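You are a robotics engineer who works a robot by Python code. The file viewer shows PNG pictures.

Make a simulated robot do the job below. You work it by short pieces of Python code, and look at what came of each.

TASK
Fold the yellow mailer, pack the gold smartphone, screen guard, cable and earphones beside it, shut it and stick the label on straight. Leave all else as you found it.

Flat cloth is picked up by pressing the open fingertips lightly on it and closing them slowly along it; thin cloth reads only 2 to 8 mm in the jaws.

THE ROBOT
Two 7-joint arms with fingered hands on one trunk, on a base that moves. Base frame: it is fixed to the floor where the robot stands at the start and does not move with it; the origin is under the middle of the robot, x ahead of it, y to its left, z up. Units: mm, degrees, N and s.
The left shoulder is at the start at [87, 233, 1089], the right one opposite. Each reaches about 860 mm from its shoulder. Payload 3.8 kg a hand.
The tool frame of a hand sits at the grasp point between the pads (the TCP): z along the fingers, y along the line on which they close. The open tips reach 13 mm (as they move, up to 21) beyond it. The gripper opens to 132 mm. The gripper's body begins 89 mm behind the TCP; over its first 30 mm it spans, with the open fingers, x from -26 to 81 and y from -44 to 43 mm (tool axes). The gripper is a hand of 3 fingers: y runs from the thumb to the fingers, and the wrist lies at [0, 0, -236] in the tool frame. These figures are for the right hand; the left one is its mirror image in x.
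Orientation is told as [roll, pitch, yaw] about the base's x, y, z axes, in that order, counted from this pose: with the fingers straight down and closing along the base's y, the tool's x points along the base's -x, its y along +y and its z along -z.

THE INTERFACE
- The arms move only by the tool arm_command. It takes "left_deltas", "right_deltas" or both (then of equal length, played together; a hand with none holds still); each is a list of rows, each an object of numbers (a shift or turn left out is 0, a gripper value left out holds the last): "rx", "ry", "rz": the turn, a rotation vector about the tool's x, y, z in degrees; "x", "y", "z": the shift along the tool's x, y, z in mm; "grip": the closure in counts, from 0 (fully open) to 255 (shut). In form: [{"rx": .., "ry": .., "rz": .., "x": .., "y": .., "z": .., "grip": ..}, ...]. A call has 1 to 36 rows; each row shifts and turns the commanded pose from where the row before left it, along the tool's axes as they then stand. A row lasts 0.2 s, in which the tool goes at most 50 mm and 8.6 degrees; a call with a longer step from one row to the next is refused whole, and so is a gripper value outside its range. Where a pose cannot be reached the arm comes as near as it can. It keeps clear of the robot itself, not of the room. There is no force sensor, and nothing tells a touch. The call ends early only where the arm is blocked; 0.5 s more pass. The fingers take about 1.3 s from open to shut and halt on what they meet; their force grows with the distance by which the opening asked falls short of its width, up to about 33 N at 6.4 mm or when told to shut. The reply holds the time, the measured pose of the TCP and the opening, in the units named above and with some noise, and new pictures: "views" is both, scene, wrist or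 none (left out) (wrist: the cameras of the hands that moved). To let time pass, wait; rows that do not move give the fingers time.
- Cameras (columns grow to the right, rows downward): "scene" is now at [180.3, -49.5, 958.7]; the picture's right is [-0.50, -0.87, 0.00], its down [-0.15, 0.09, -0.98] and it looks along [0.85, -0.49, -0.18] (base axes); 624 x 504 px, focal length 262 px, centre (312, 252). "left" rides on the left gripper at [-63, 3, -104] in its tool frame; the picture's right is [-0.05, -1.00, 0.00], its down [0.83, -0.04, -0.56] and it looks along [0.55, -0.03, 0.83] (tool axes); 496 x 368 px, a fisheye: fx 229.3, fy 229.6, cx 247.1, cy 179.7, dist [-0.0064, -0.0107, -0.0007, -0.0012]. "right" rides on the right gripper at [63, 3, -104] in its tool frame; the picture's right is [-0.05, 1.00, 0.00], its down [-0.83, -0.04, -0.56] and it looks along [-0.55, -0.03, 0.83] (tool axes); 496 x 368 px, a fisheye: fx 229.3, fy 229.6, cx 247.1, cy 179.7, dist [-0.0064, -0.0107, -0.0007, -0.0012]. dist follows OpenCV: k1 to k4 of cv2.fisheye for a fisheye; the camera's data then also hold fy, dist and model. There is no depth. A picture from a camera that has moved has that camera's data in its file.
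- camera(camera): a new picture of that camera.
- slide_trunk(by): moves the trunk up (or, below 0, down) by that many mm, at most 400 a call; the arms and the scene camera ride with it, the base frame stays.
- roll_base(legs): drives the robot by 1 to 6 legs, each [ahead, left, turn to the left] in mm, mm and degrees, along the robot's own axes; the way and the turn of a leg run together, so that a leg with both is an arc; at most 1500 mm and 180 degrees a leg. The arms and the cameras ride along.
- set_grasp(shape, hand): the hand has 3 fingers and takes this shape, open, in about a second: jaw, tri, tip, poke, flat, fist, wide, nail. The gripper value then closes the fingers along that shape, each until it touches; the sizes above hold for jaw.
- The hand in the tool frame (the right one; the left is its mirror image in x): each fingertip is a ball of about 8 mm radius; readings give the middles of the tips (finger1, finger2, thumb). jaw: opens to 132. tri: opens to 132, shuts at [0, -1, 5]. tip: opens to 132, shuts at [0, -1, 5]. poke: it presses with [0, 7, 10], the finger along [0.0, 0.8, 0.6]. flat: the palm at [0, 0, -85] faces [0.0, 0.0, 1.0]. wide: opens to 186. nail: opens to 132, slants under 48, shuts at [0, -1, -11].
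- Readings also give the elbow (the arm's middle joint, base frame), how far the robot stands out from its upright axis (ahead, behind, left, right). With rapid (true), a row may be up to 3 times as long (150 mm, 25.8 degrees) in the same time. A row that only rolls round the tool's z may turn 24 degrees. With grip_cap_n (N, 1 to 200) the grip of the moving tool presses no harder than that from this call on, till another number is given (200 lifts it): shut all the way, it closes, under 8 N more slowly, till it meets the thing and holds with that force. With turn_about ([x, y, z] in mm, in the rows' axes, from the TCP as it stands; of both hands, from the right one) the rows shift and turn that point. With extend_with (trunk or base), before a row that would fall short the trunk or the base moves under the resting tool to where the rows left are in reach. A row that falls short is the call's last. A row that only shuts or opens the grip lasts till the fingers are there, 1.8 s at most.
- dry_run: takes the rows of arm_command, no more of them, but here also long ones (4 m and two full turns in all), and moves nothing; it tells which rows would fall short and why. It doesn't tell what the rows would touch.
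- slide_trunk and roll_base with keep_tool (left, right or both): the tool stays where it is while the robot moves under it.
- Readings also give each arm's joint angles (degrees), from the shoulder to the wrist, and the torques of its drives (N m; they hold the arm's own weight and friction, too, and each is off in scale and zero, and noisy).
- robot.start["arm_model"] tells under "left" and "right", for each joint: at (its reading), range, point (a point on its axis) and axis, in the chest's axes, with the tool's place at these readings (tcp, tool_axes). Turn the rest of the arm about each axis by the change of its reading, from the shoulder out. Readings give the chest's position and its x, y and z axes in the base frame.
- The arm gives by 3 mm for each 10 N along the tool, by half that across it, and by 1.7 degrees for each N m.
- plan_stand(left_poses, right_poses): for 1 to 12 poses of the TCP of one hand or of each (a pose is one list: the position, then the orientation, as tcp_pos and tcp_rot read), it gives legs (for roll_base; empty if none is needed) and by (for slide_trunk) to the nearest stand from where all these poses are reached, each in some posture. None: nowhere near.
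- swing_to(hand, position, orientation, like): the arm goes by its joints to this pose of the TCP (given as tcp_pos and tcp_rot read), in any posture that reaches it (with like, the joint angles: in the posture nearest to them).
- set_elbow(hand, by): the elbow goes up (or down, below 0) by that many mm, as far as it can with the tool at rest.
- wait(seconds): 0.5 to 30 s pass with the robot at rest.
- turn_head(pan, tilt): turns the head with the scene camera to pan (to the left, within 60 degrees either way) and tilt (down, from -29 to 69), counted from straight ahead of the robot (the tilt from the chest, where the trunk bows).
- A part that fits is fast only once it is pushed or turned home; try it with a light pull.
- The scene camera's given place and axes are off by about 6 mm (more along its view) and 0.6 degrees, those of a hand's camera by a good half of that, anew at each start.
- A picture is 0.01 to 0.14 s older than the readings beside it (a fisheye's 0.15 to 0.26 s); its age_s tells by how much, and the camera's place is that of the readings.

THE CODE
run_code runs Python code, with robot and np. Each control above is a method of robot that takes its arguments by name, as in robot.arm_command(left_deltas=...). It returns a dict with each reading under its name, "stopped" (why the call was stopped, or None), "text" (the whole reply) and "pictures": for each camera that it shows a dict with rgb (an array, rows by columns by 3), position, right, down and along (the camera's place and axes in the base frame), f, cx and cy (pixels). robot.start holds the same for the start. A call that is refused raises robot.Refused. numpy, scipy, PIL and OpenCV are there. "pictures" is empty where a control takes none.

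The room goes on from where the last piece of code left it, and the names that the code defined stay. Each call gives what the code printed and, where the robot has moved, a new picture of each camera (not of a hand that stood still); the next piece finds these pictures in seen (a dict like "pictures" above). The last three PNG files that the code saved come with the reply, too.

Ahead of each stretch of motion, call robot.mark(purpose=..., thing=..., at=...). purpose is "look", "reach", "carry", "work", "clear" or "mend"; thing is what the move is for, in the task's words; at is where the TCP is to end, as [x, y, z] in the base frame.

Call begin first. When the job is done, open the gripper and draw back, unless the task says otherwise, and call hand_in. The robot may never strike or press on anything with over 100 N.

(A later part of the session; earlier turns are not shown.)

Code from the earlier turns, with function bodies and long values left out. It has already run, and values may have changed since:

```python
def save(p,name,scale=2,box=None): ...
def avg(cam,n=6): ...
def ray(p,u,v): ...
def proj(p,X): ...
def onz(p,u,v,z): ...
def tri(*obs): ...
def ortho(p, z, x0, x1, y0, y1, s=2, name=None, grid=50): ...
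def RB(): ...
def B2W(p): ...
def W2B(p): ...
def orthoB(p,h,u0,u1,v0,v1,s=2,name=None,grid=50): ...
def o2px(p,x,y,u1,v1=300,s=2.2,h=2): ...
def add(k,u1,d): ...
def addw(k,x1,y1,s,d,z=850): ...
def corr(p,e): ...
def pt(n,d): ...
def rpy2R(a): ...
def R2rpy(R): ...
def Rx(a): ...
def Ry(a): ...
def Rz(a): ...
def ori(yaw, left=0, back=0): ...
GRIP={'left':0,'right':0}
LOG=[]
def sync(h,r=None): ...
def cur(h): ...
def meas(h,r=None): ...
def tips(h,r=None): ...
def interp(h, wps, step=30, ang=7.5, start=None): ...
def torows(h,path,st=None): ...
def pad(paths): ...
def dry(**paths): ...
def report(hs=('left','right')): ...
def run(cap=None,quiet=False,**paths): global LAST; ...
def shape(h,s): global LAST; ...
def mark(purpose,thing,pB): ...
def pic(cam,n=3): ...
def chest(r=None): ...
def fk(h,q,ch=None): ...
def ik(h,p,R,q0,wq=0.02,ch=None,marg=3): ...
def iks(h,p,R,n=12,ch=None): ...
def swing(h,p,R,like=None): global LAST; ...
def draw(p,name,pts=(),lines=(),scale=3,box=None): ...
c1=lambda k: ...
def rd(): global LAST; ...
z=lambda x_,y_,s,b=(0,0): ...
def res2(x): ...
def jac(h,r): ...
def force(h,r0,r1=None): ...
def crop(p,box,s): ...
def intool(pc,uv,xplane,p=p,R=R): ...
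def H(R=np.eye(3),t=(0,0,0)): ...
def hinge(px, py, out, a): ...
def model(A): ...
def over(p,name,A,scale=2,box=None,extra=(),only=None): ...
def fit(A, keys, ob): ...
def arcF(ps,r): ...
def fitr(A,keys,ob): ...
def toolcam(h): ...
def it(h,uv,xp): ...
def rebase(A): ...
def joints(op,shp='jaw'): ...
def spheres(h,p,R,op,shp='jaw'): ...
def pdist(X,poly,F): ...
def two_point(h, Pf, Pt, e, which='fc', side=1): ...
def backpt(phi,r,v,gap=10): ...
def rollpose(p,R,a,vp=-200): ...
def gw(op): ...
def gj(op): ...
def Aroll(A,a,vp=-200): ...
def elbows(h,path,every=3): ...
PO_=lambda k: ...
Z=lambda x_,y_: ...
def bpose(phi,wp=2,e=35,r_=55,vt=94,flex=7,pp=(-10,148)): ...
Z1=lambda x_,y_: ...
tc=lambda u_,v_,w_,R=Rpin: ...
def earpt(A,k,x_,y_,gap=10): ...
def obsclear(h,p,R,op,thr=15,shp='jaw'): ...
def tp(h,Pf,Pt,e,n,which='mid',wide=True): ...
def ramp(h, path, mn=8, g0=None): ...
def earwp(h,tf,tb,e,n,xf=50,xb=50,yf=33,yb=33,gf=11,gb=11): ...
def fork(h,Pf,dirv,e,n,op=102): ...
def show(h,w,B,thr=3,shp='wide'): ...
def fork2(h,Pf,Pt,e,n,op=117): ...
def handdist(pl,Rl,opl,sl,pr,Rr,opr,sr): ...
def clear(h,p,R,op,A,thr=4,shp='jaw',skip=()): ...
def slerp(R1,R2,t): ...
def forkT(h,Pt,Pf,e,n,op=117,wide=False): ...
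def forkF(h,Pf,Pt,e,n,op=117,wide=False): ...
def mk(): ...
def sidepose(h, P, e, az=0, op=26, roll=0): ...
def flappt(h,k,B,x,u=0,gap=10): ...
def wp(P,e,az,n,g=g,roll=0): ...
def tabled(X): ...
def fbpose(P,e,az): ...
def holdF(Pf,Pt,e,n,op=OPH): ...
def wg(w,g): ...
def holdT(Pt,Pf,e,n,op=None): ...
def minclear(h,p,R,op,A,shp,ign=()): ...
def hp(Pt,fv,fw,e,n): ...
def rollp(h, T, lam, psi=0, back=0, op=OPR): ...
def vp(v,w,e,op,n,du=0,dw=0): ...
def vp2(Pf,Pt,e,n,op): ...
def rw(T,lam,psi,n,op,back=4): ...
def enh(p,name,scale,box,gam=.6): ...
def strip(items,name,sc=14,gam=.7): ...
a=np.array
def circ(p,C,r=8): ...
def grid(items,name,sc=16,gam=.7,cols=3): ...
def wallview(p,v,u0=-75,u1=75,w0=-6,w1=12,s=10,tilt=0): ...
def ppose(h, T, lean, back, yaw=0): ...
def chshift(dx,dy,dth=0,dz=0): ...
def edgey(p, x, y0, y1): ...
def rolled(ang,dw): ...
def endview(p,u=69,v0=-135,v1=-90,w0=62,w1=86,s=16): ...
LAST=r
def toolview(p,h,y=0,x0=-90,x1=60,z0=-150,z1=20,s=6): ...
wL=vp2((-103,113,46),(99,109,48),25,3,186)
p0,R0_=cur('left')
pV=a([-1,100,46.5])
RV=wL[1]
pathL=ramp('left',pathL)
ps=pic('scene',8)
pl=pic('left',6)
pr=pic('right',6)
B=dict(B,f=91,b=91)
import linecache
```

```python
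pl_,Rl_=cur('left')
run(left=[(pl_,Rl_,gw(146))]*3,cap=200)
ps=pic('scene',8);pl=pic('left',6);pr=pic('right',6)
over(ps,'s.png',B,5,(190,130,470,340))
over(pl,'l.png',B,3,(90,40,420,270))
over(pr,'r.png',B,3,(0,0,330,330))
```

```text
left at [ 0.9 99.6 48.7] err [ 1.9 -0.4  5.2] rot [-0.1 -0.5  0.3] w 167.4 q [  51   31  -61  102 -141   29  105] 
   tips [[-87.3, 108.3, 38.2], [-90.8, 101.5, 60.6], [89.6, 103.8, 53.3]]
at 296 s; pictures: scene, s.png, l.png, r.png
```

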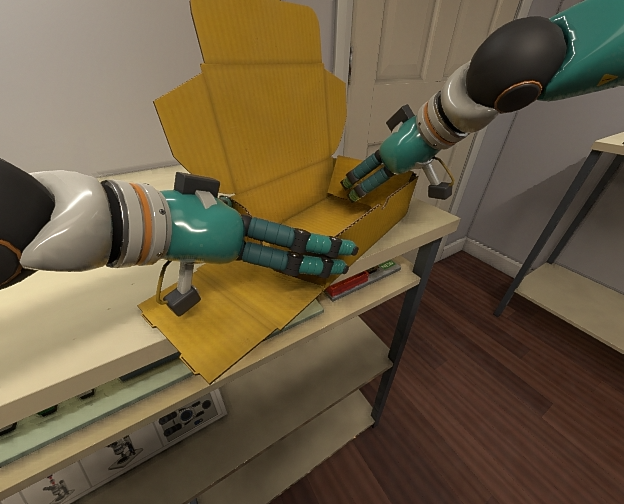

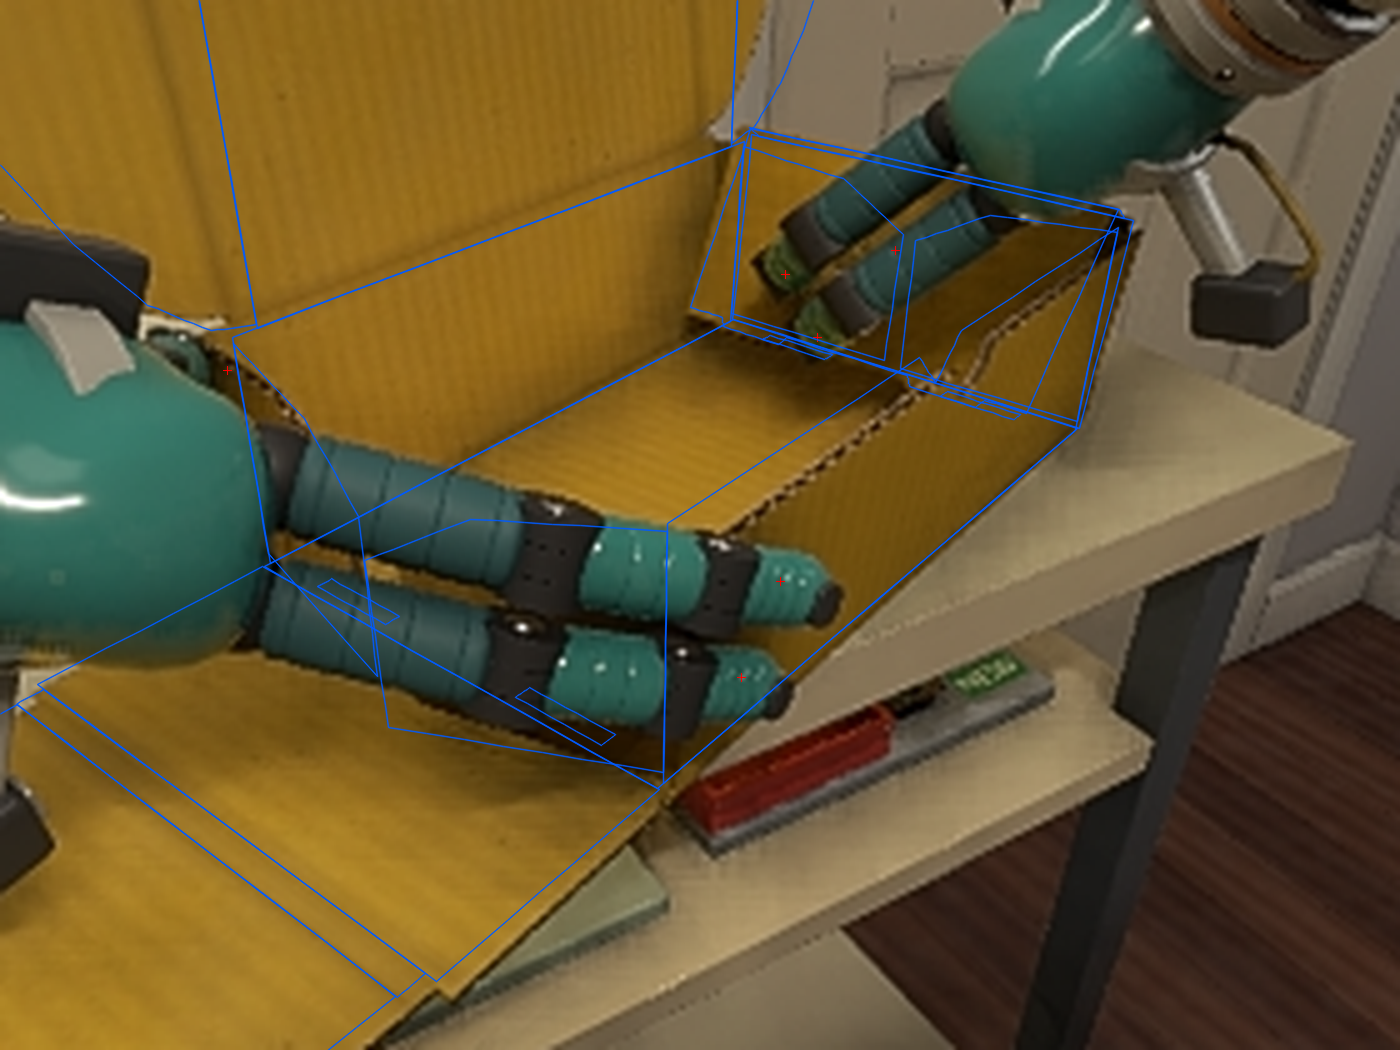

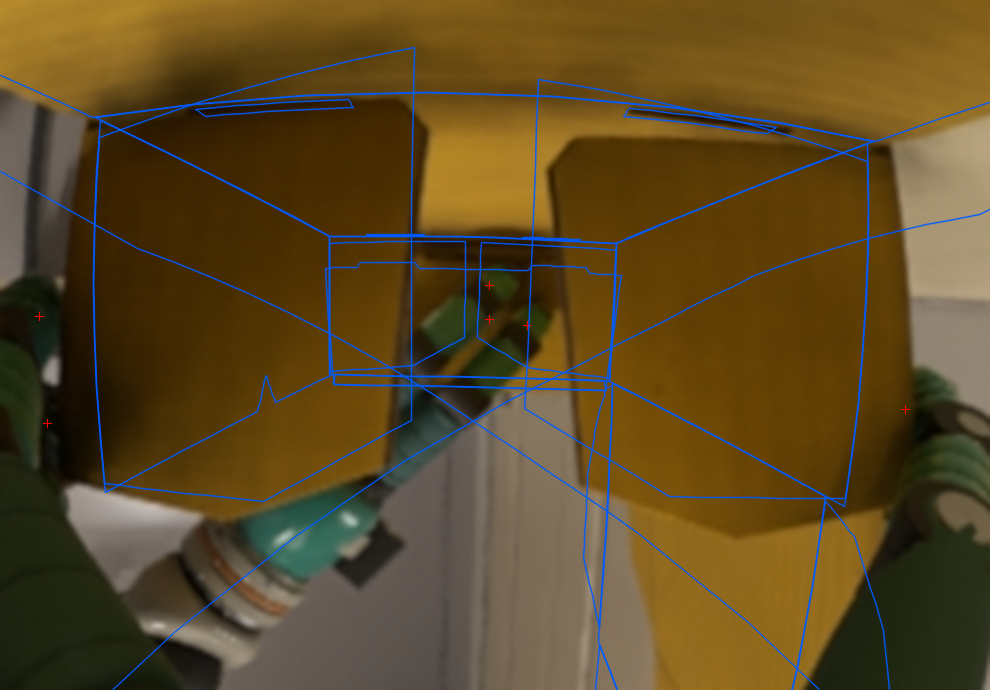

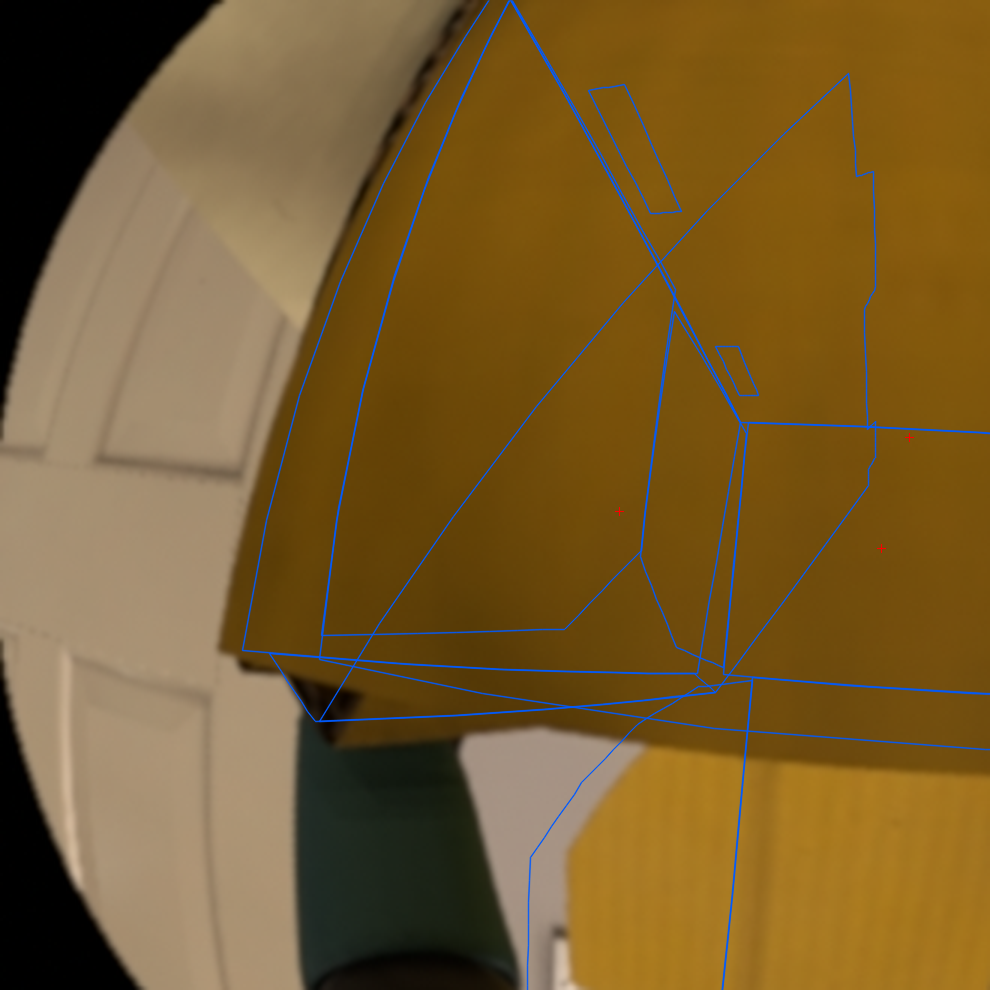

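```python
r0=LAST;rd();report(['left']);print(LAST['left_fingertips'],LAST['left_joint torques'],r0['left_joint torques'])
for op in(186,166,146,132,100): print(op,joints(op).round(0).tolist())
ps=pic('scene',8);enh(ps,'s.png',6,(120,160,380,340),.8)
```

```text
left at [ 0.8 99.5 48.7] err [ 1.8 -0.5  5.2] rot [-0.1 -0.5  0.3] w 167.4 q [  51   31  -61  102 -141   29  105] 
   tips [[-87.4, 108.2, 38.2], [-90.9, 101.4, 60.6], [89.5, 103.7, 53.3]]
[[-11.2, 88.5, -3.0], [12.1, 91.5, -6.3], [0.4, -88.7, -6.2]] [13.0, 2.04, 4.75, 3.85, -0.02, -0.7, -0.05] [13.13, 1.42, 5.16, 3.85, -0.07, -0.62, 0.0]
186 [[102.0, -13.0], [88.0, -35.0], [65.0, -61.0], [32.0, -90.0]]
166 [[92.0, -6.0], [82.0, -28.0], [63.0, -57.0], [32.0, -90.0]]
146 [[81.0, 0.0], [76.0, -22.0], [61.0, -52.0], [32.0, -90.0]]
132 [[74.0, 5.0], [72.0, -17.0], [59.0, -49.0], [32.0, -90.0]]
100 [[58.0, 5.0], [63.0, -16.0], [60.0, -49.0], [32.0, -90.0]]
at 296 s; pictures: scene, s.png
```

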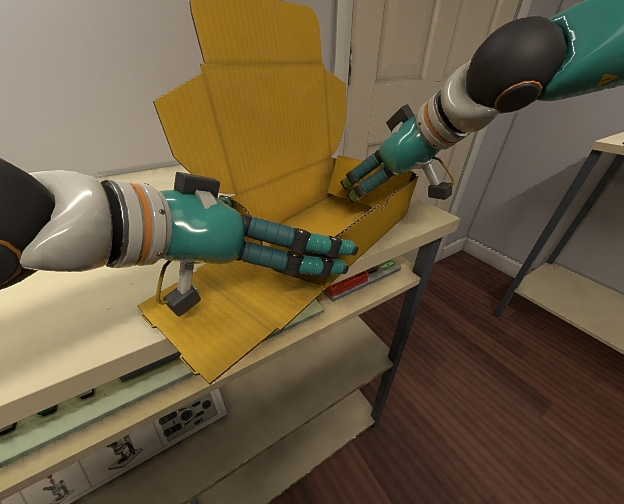

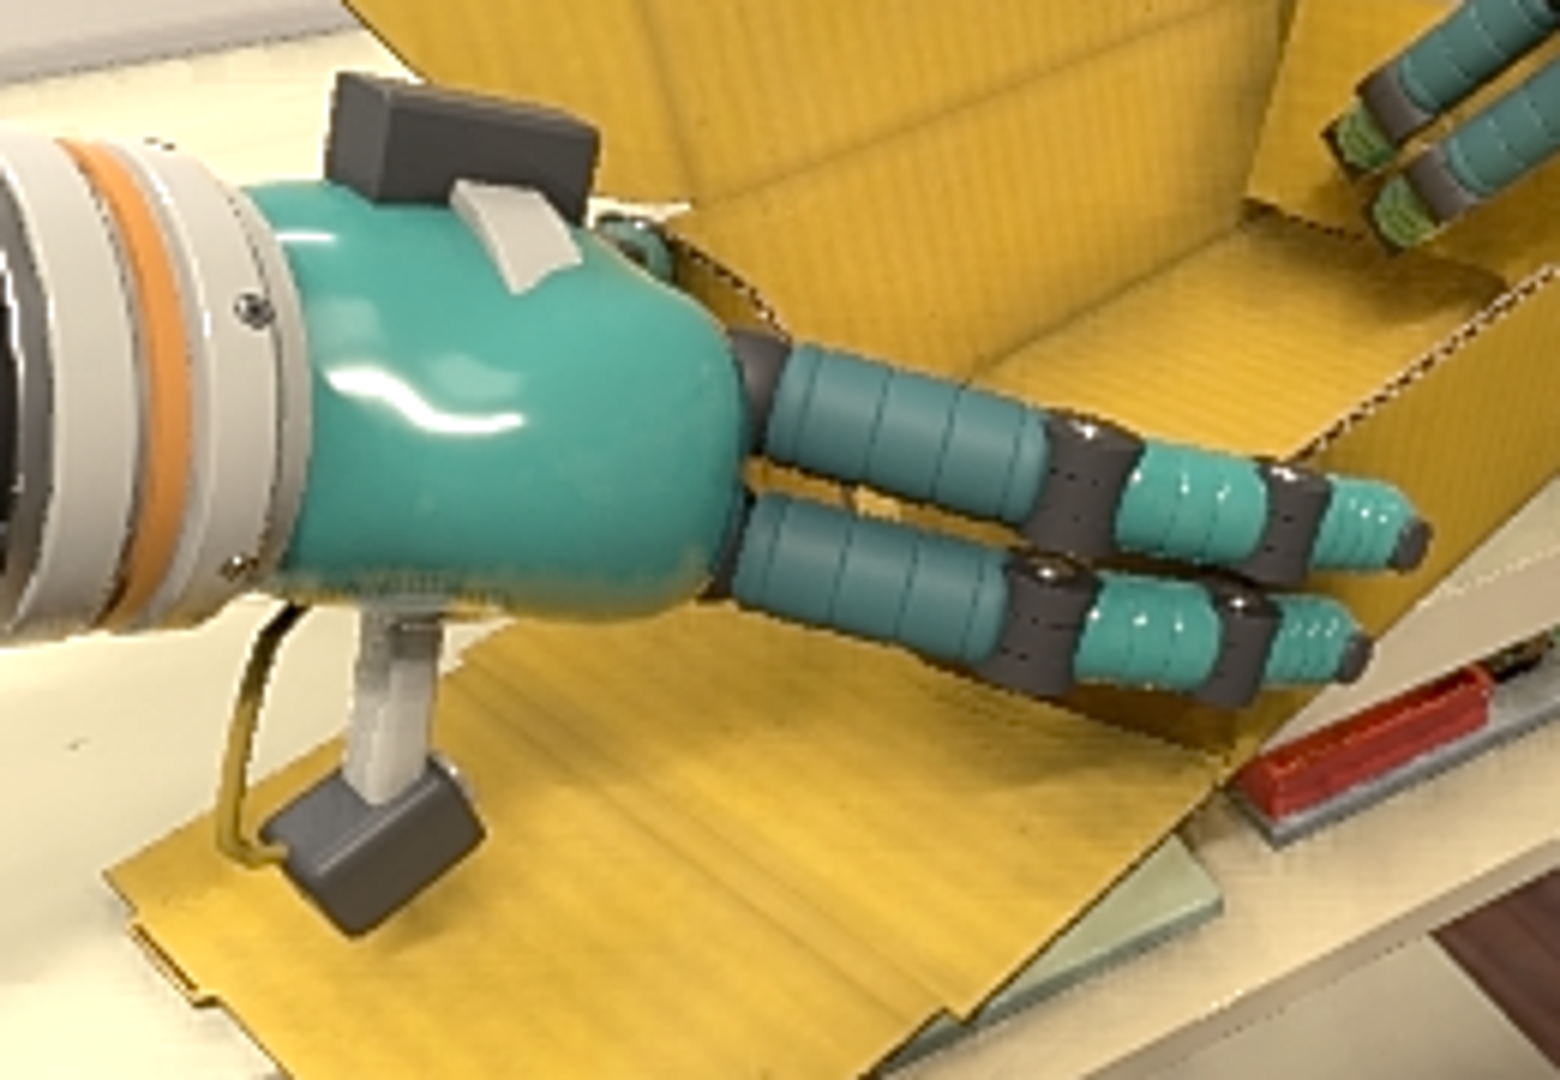

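```python
pV=a([0,104,41.5])
pathL=[(pl_+[0,1,1],RV,gw(178)),(pl_+[0,3,0],RV,gw(178)),(pV,RV,gw(178)),(pV,RV,gw(166)),(pV,RV,gw(156)),(pV,RV,gw(146)),(pV,RV,gw(146))]
run(left=pathL,cap=200);print(LAST['left_fingertips'])
ps=pic('scene',8);pl=pic('left',6);pr=pic('right',6)
over(ps,'s.png',B,5,(190,130,470,340))
over(pl,'l.png',B,3,(90,40,420,270))
over(pr,'r.png',B,3,(0,0,330,330))
```

```text
left at [  0.  105.5  46.9] err [0.  1.5 5.4] rot [-0.2 -0.4 -0.1] w 144.0 q [  52   32  -62  103 -140   29  104] 
   tips [[-80.4, 110.2, 34.7], [-81.2, 101.8, 55.7], [79.8, 103.0, 47.5]]
[[-11.1, 80.7, 1.8], [11.5, 81.0, 0.6], [-0.3, -79.8, 1.1]]
at 299 s; pictures: scene, left, s.png, l.png, r.png
```

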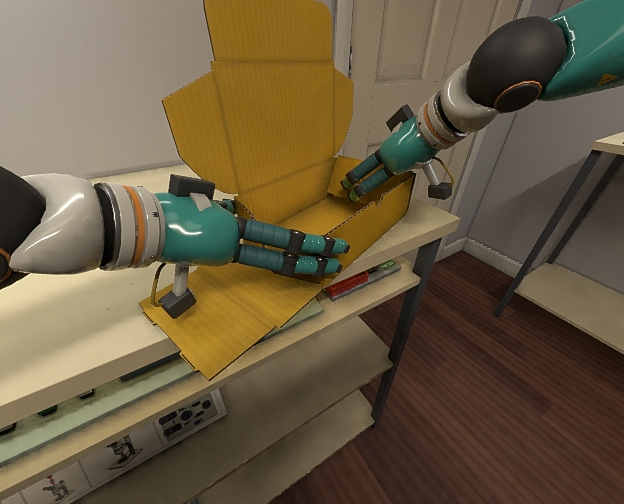

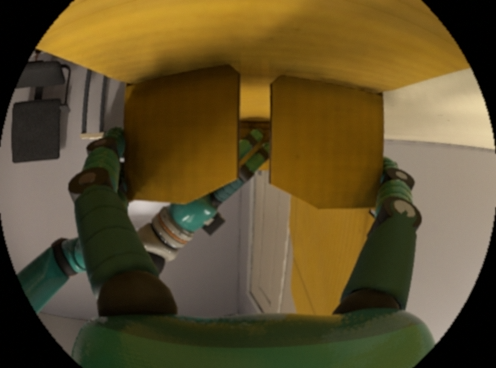

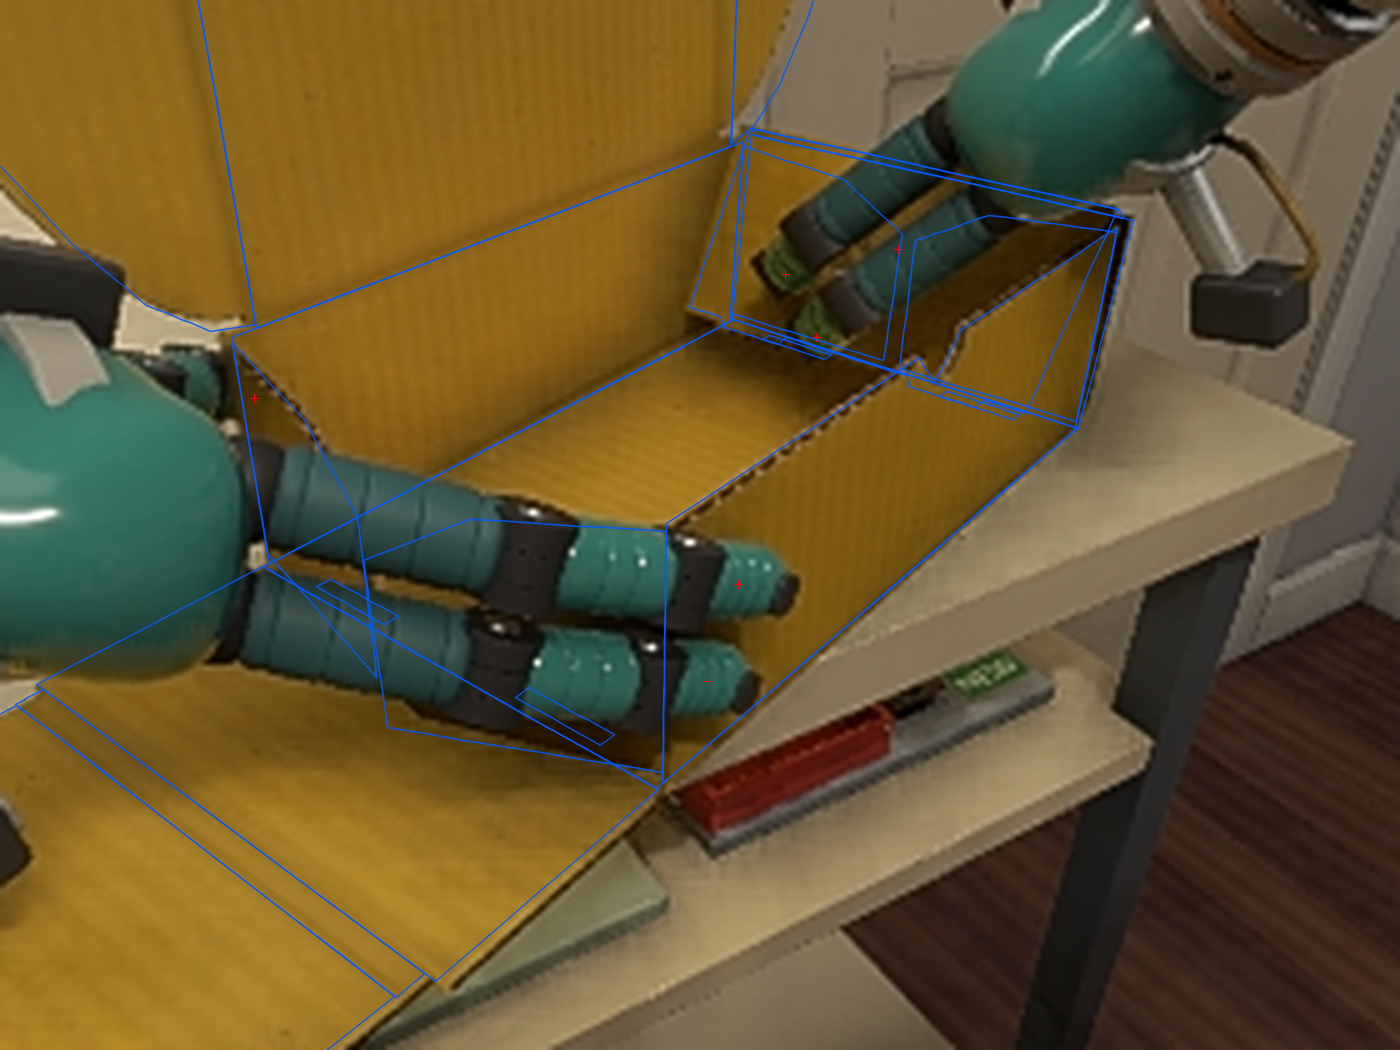

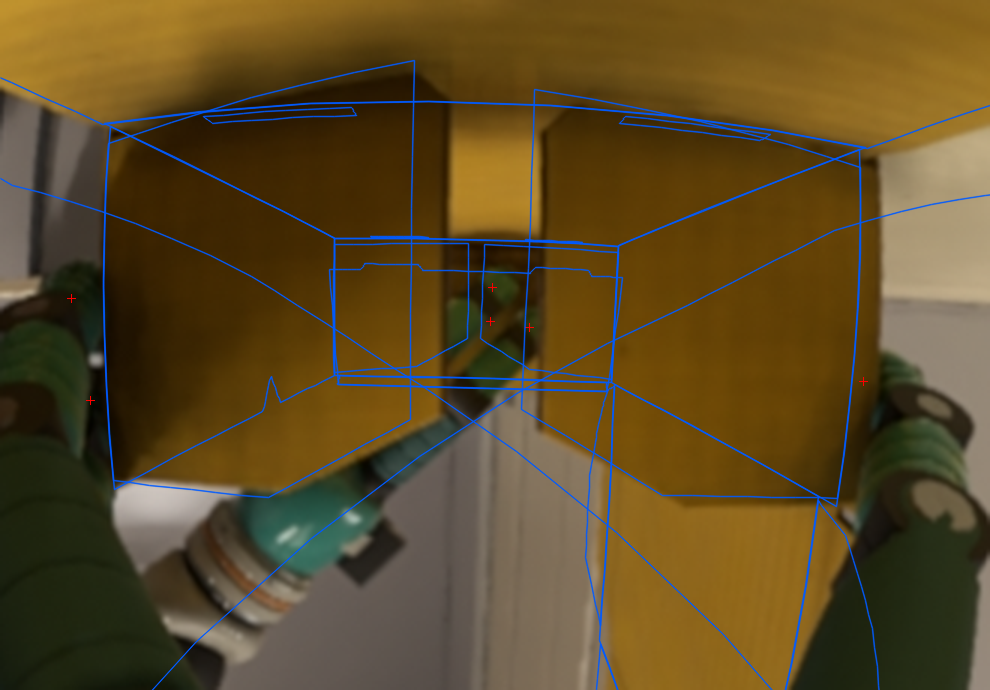

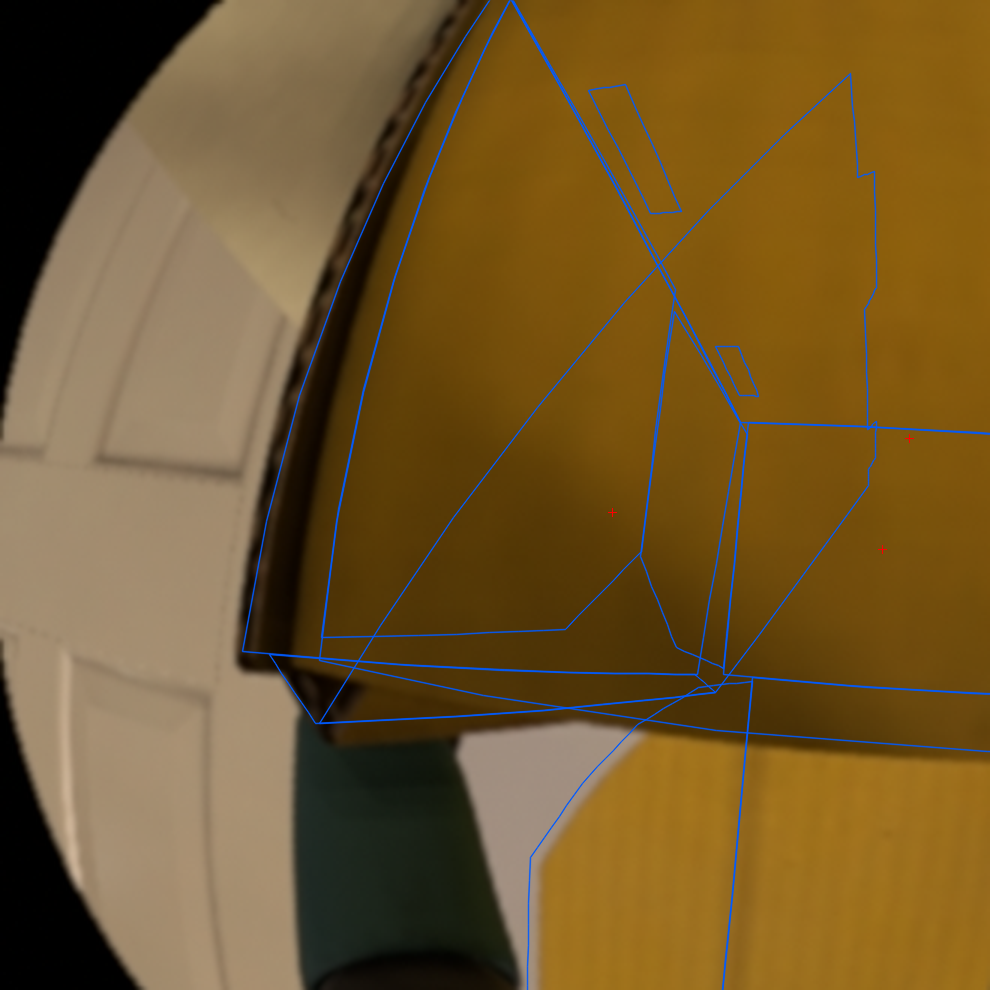

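```python
sync('left');sync('right')
pl_,Rl_=cur('left');pr_,Rr_=cur('right')
piv=a([0,105,0.]);D=Rz(-4)
def nb(p,R): return D@(a(p,float)-piv)+piv,D@R
pR,RR=nb(*ppose('right',(35,-99,40),2,50))
print(pR,pr_,clear('right',*ppose('right',(35,-99,40),2,50),32,dict(B,oR=89),thr=8))
PL=interp('left',[(pl_,Rl_,gw(140),1),(pl_,Rz(-6)@Rl_,gw(140),5),(pl_,Rz(-4)@Rl_,gw(140),2)])
PR=interp('right',[(pr_,Rr_,gj(34),1),(pR,RR,gj(34),5),(pR,RR,gj(34),2)])
dry(left=PL,right=PR)
mark('work','yellow mailer: right wall tabs',pR)
run(left=PL,right=PR,cap=200);print(LAST['left_fingertips'],LAST['right_fingertips'])
ps=pic('scene',8);pl=pic('left',6);pr=pic('right',6)
B=dict(B,u=-7.3,v=0.3,th=-4)
over(ps,'s.png',B,5,(190,130,470,340))
over(pr,'r.png',B,2)
```

```text
[  18.  -100.8   42.2] [  9.2 -96.5  40.9] {'cam:f': 7, 'thtip:ebR': -2, 'thL0:ebR': 2, 'thtip:oR': -3, 'thL0:oR': 0, 'fctip:iR': 0, 'fcL0:iR': 5}
every row is in reach
left fingertips at the last pose, as now bent (base frame): [[458.0, -401.0, 881.0], [459.0, -410.0, 903.0], [611.0, -344.0, 895.0]]
right fingertips at the last pose, as now bent (base frame): [[628.0, -526.0, 880.0], [644.0, -525.0, 898.0], [655.0, -573.0, 888.0]]
left at [  0.3 104.8  46.7] err [ 0.2 -0.7 -0.2] rot [ 0.   0.  -0.1] w 140.6 q [  57   34  -67  100 -130   23   98] 
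   tips [[-75.9, 114.0, 33.2], [-77.3, 104.8, 54.8], [79.2, 96.2, 47.3]]
right at [  17.5 -100.3   43. ] err [-0.5  0.5  0.8] rot [-0.1  0.1 -0.4] w 32.3 q [  50   78  -63  106 -134   26  135] 
   tips [[14.9, -73.5, 31.6], [30.6, -78.9, 49.3], [19.0, -127.2, 38.8]]
[[-12.0, 76.9, 3.2], [11.5, 77.1, 2.6], [-0.1, -79.4, 1.5]] [[12.3, 26.2, 4.4], [-11.6, 22.6, 5.2], [0.2, -26.8, 4.9]]
at 301 s; pictures: scene, right, left, s.png, r.png
```

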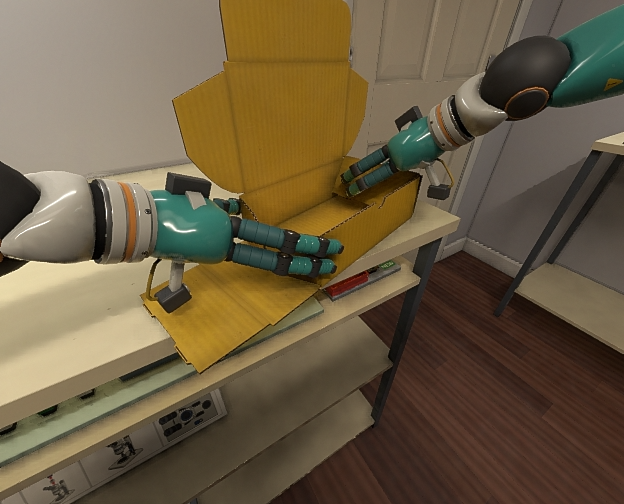

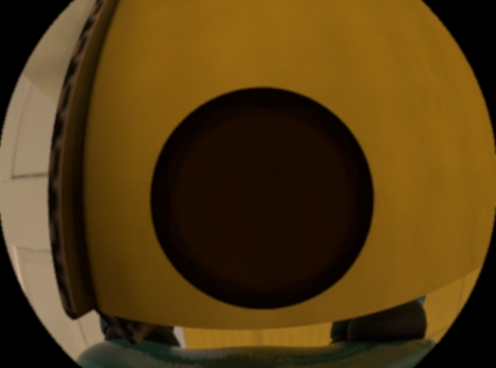

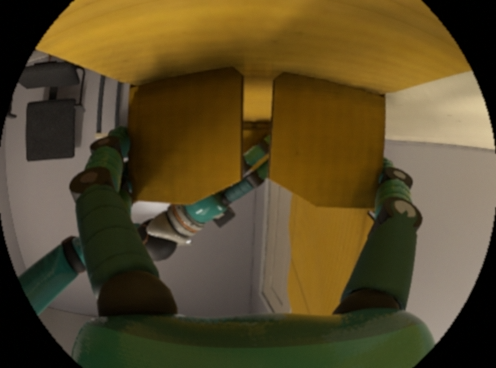

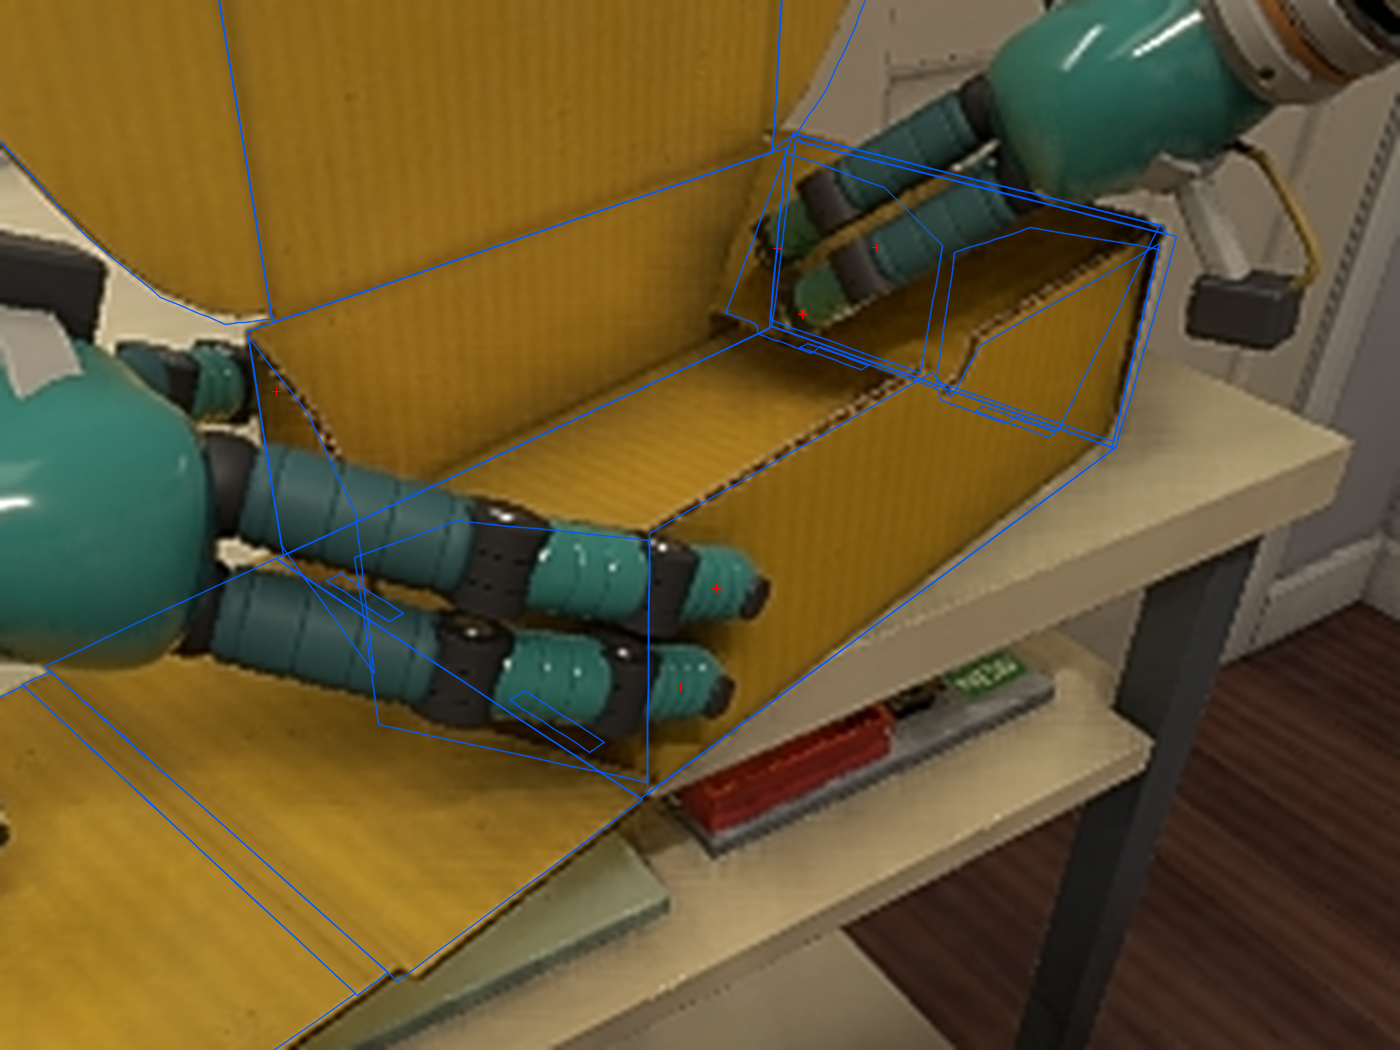

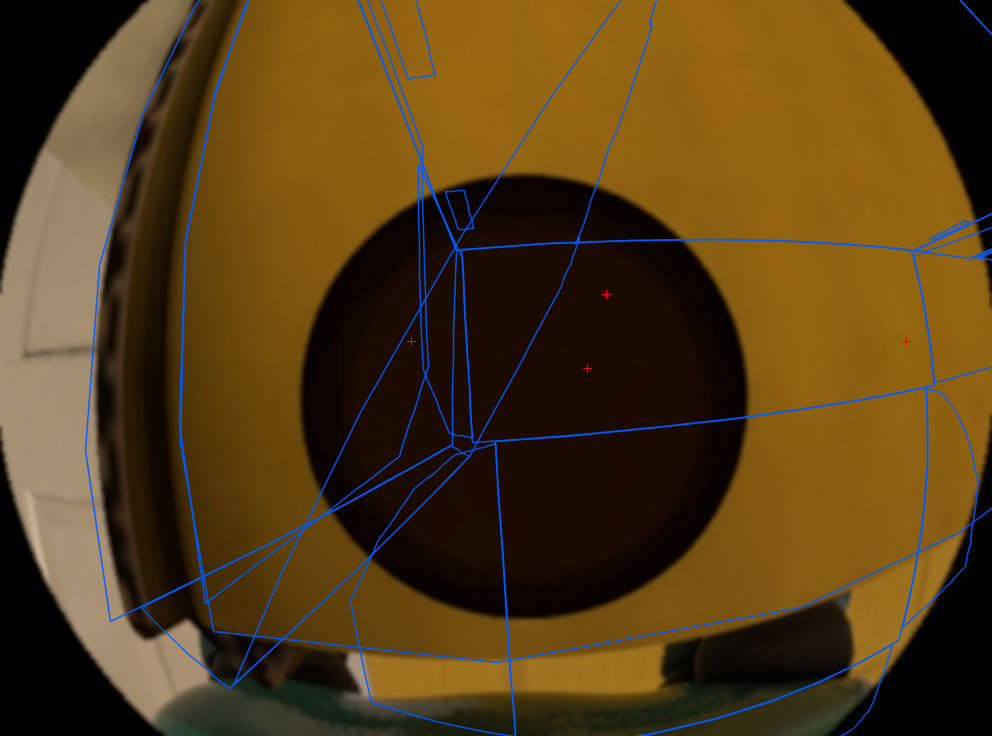

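```python
B=rebase(dict(B,u=-6.8,th=-3.6));r0=LAST;pr0=pr
pr_,Rr_=cur('right');print(pr_)
PR=interp('right',[(pr_+[-1,0,-9],Rr_,gj(34),2),(pr_+[-1,0,-21],Rr_,gj(34),3)])
run(right=PR);report(['left']);print(force('right',r0).round(1),LAST['right_fingertips'])
ps=pic('scene',8);pl=pic('left',6);pr=pic('right',6)
over(ps,'s.png',B,5,(190,130,470,340))
grid([(pr0,(40,270,200,368)),(pr,(40,270,200,368))],'r.png',8,.5,1)
```

```text
[ 31.1 -99.4  42.2]
right at [ 30.1 -97.7  23.9] err [-0.   1.7  2.7] rot [-0.1 -0.  -0.5] w 32.6 q [  48   76  -63  104 -137   25  135] 
   tips [[26.0, -71.0, 12.5], [41.9, -75.4, 30.2], [33.3, -124.4, 19.7]]
left at [ -0.4 104.   46.8] err [-0.6 -1.4 -0.1] rot [ 0.   0.  -0.2] w 143.7 q [  57   34  -67  100 -130   22   98] 
   tips [[-78.2, 109.1, 33.3], [-78.7, 99.0, 54.5], [80.8, 101.2, 47.3]]
[ 2.9 -0.4  3.7] [[12.3, 26.2, 4.4], [-11.6, 22.6, 5.2], [0.2, -26.8, 4.9]]
at 303 s; pictures: scene, right, s.png, r.png
```

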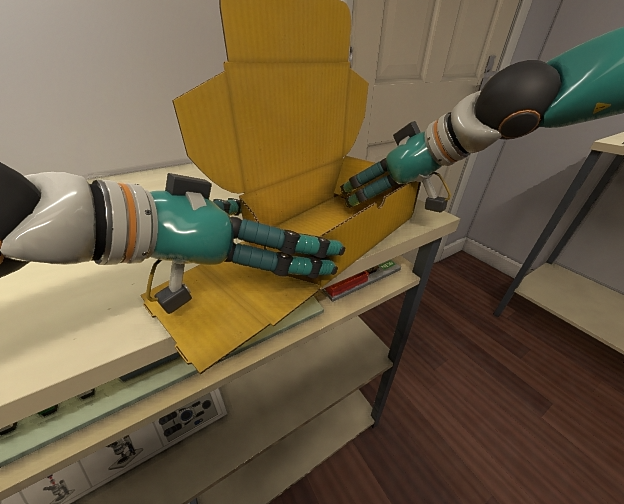

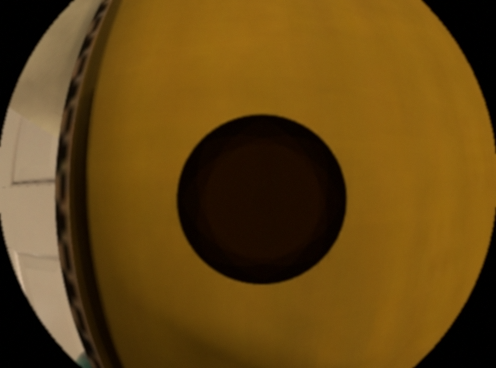

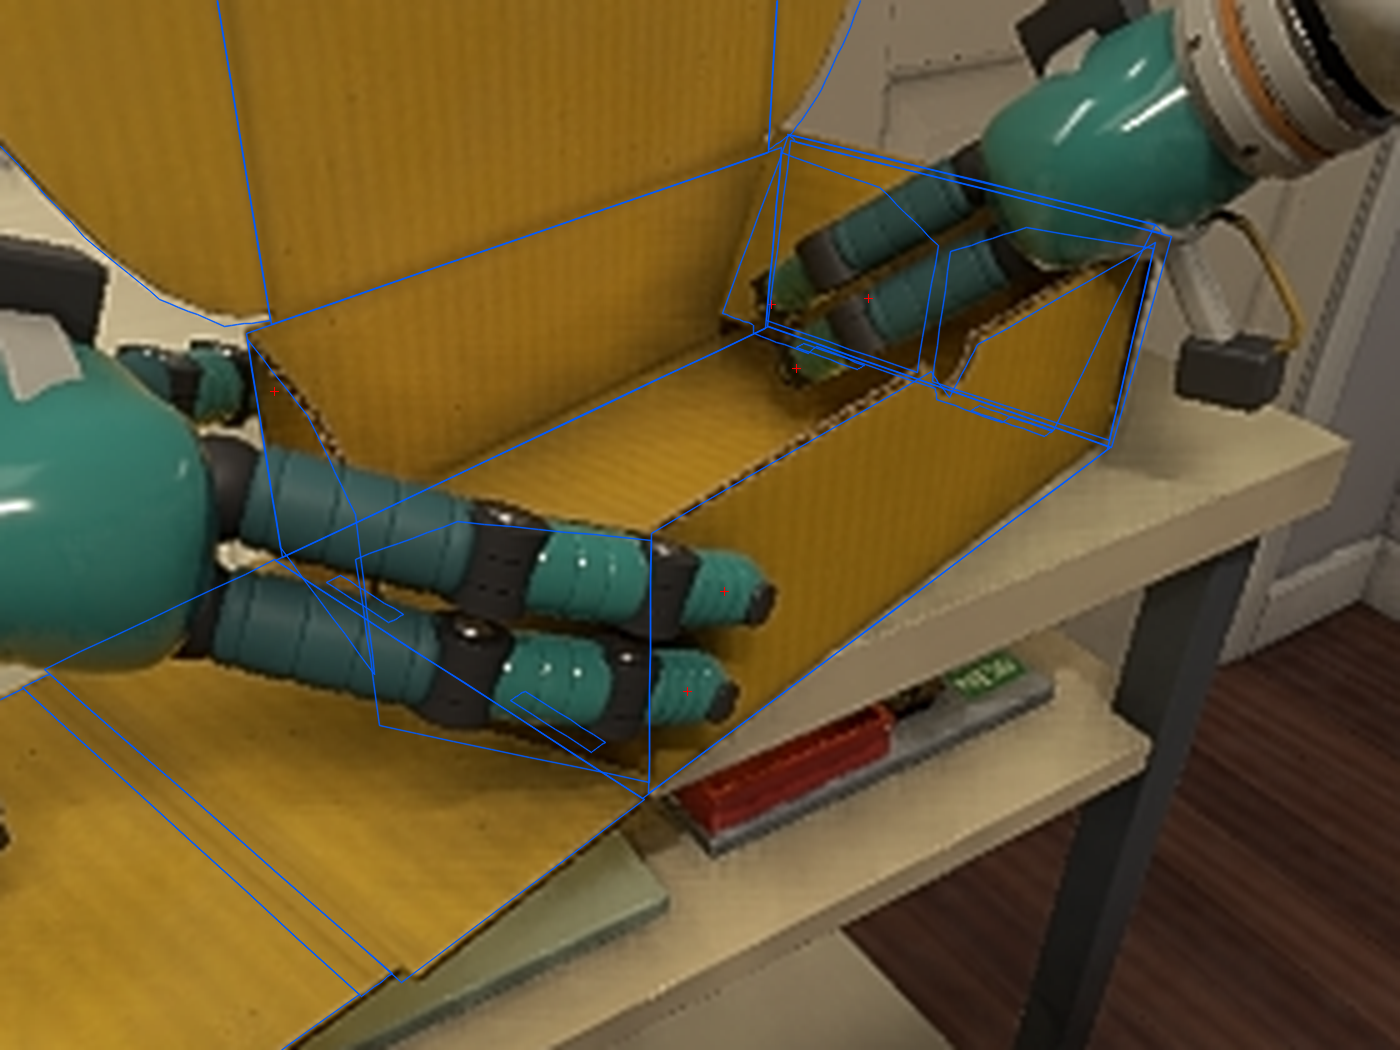

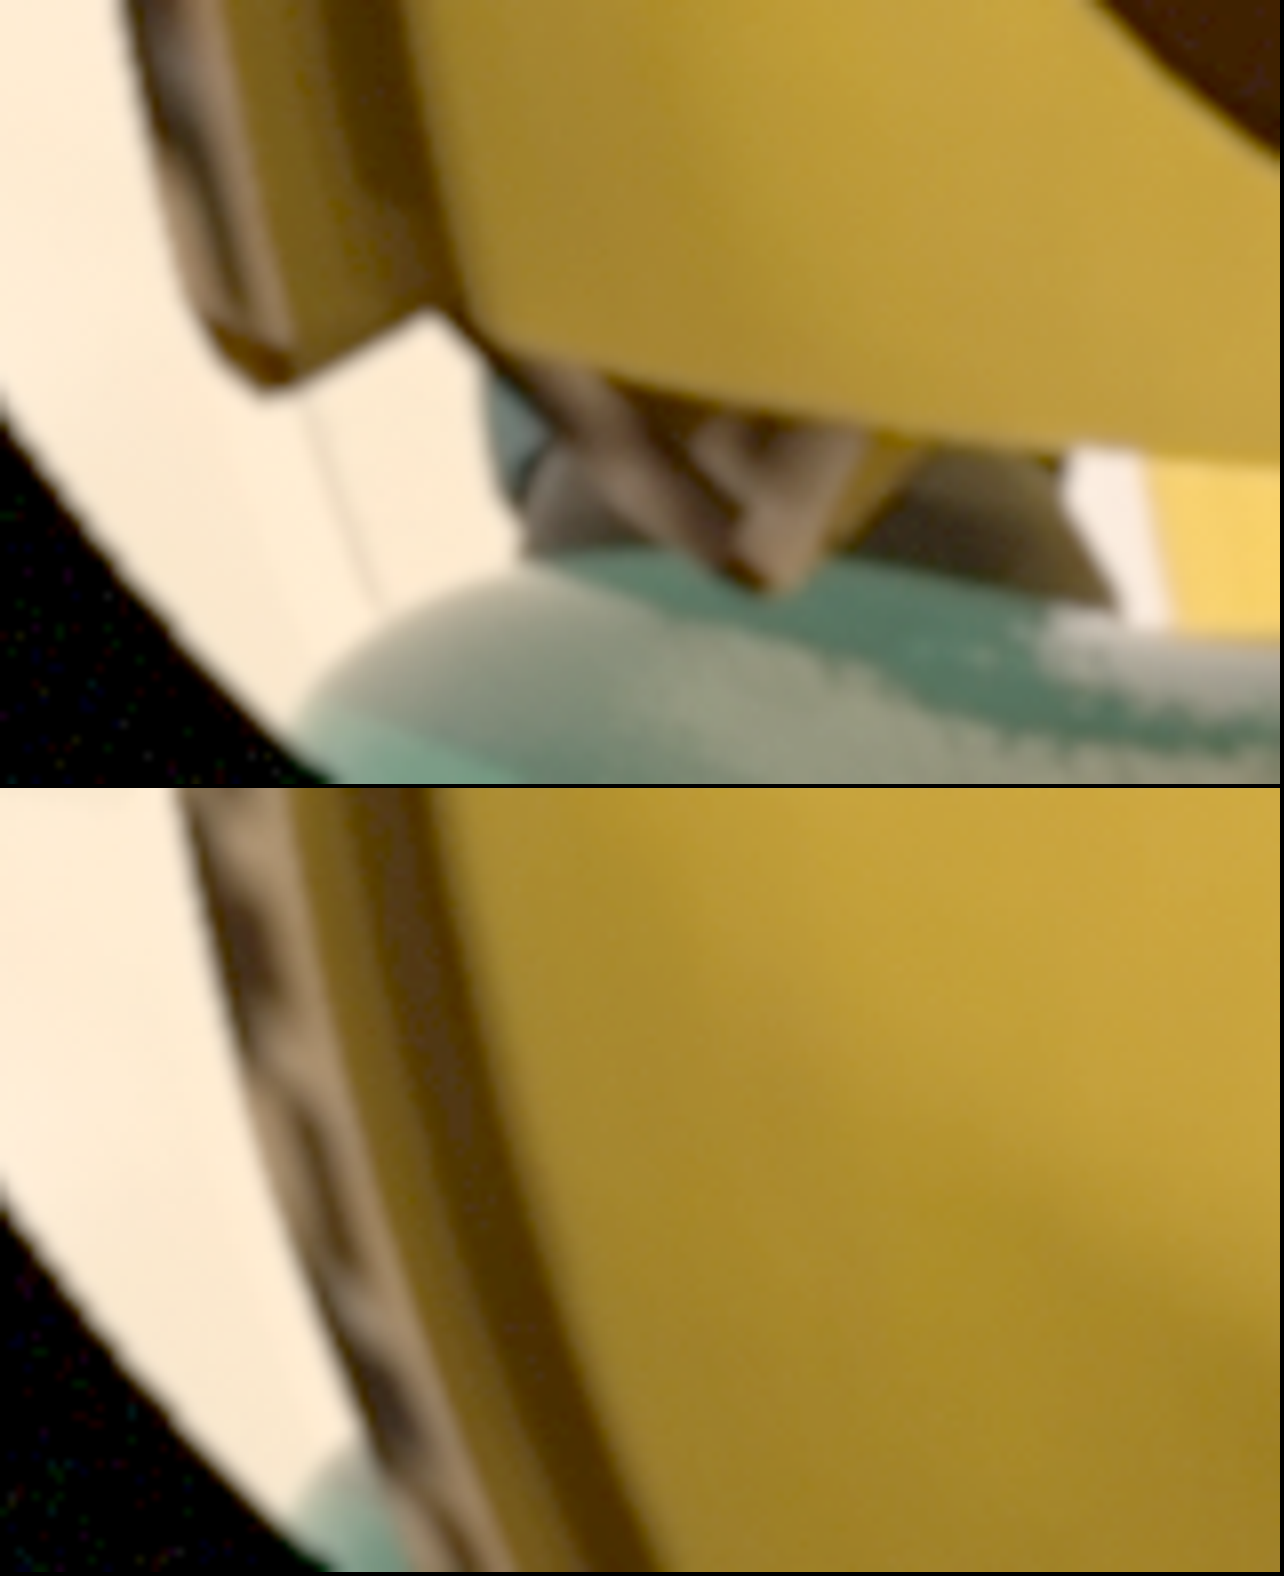

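```python
p,R=meas('right')
ex=[]
for y_ in(-43,-20,0,20,43):
    ex.append(np.array([p+R@[x_,y_,z_] for x_,z_ in[(26,-138),(26,-89),(-26,-89),(-26,-138)]]))
over(ps,'s.png',dict(B,oR=90),10,(370,120,470,240),extra=ex,only=['sR','oR','f'])
enh(ps,'s2.png',10,(370,120,470,240),.6)
enh(pl,'l.png',8,(140,110,300,270),.6)
print(p,R.round(2))
```

```text
[ 30.1 -97.7  23.9] [[-0.6  0.   0.8]
 [ 0.   1.   0. ]
 [-0.8  0.  -0.6]]
at 303 s; pictures: s.png, s2.png, l.png
```

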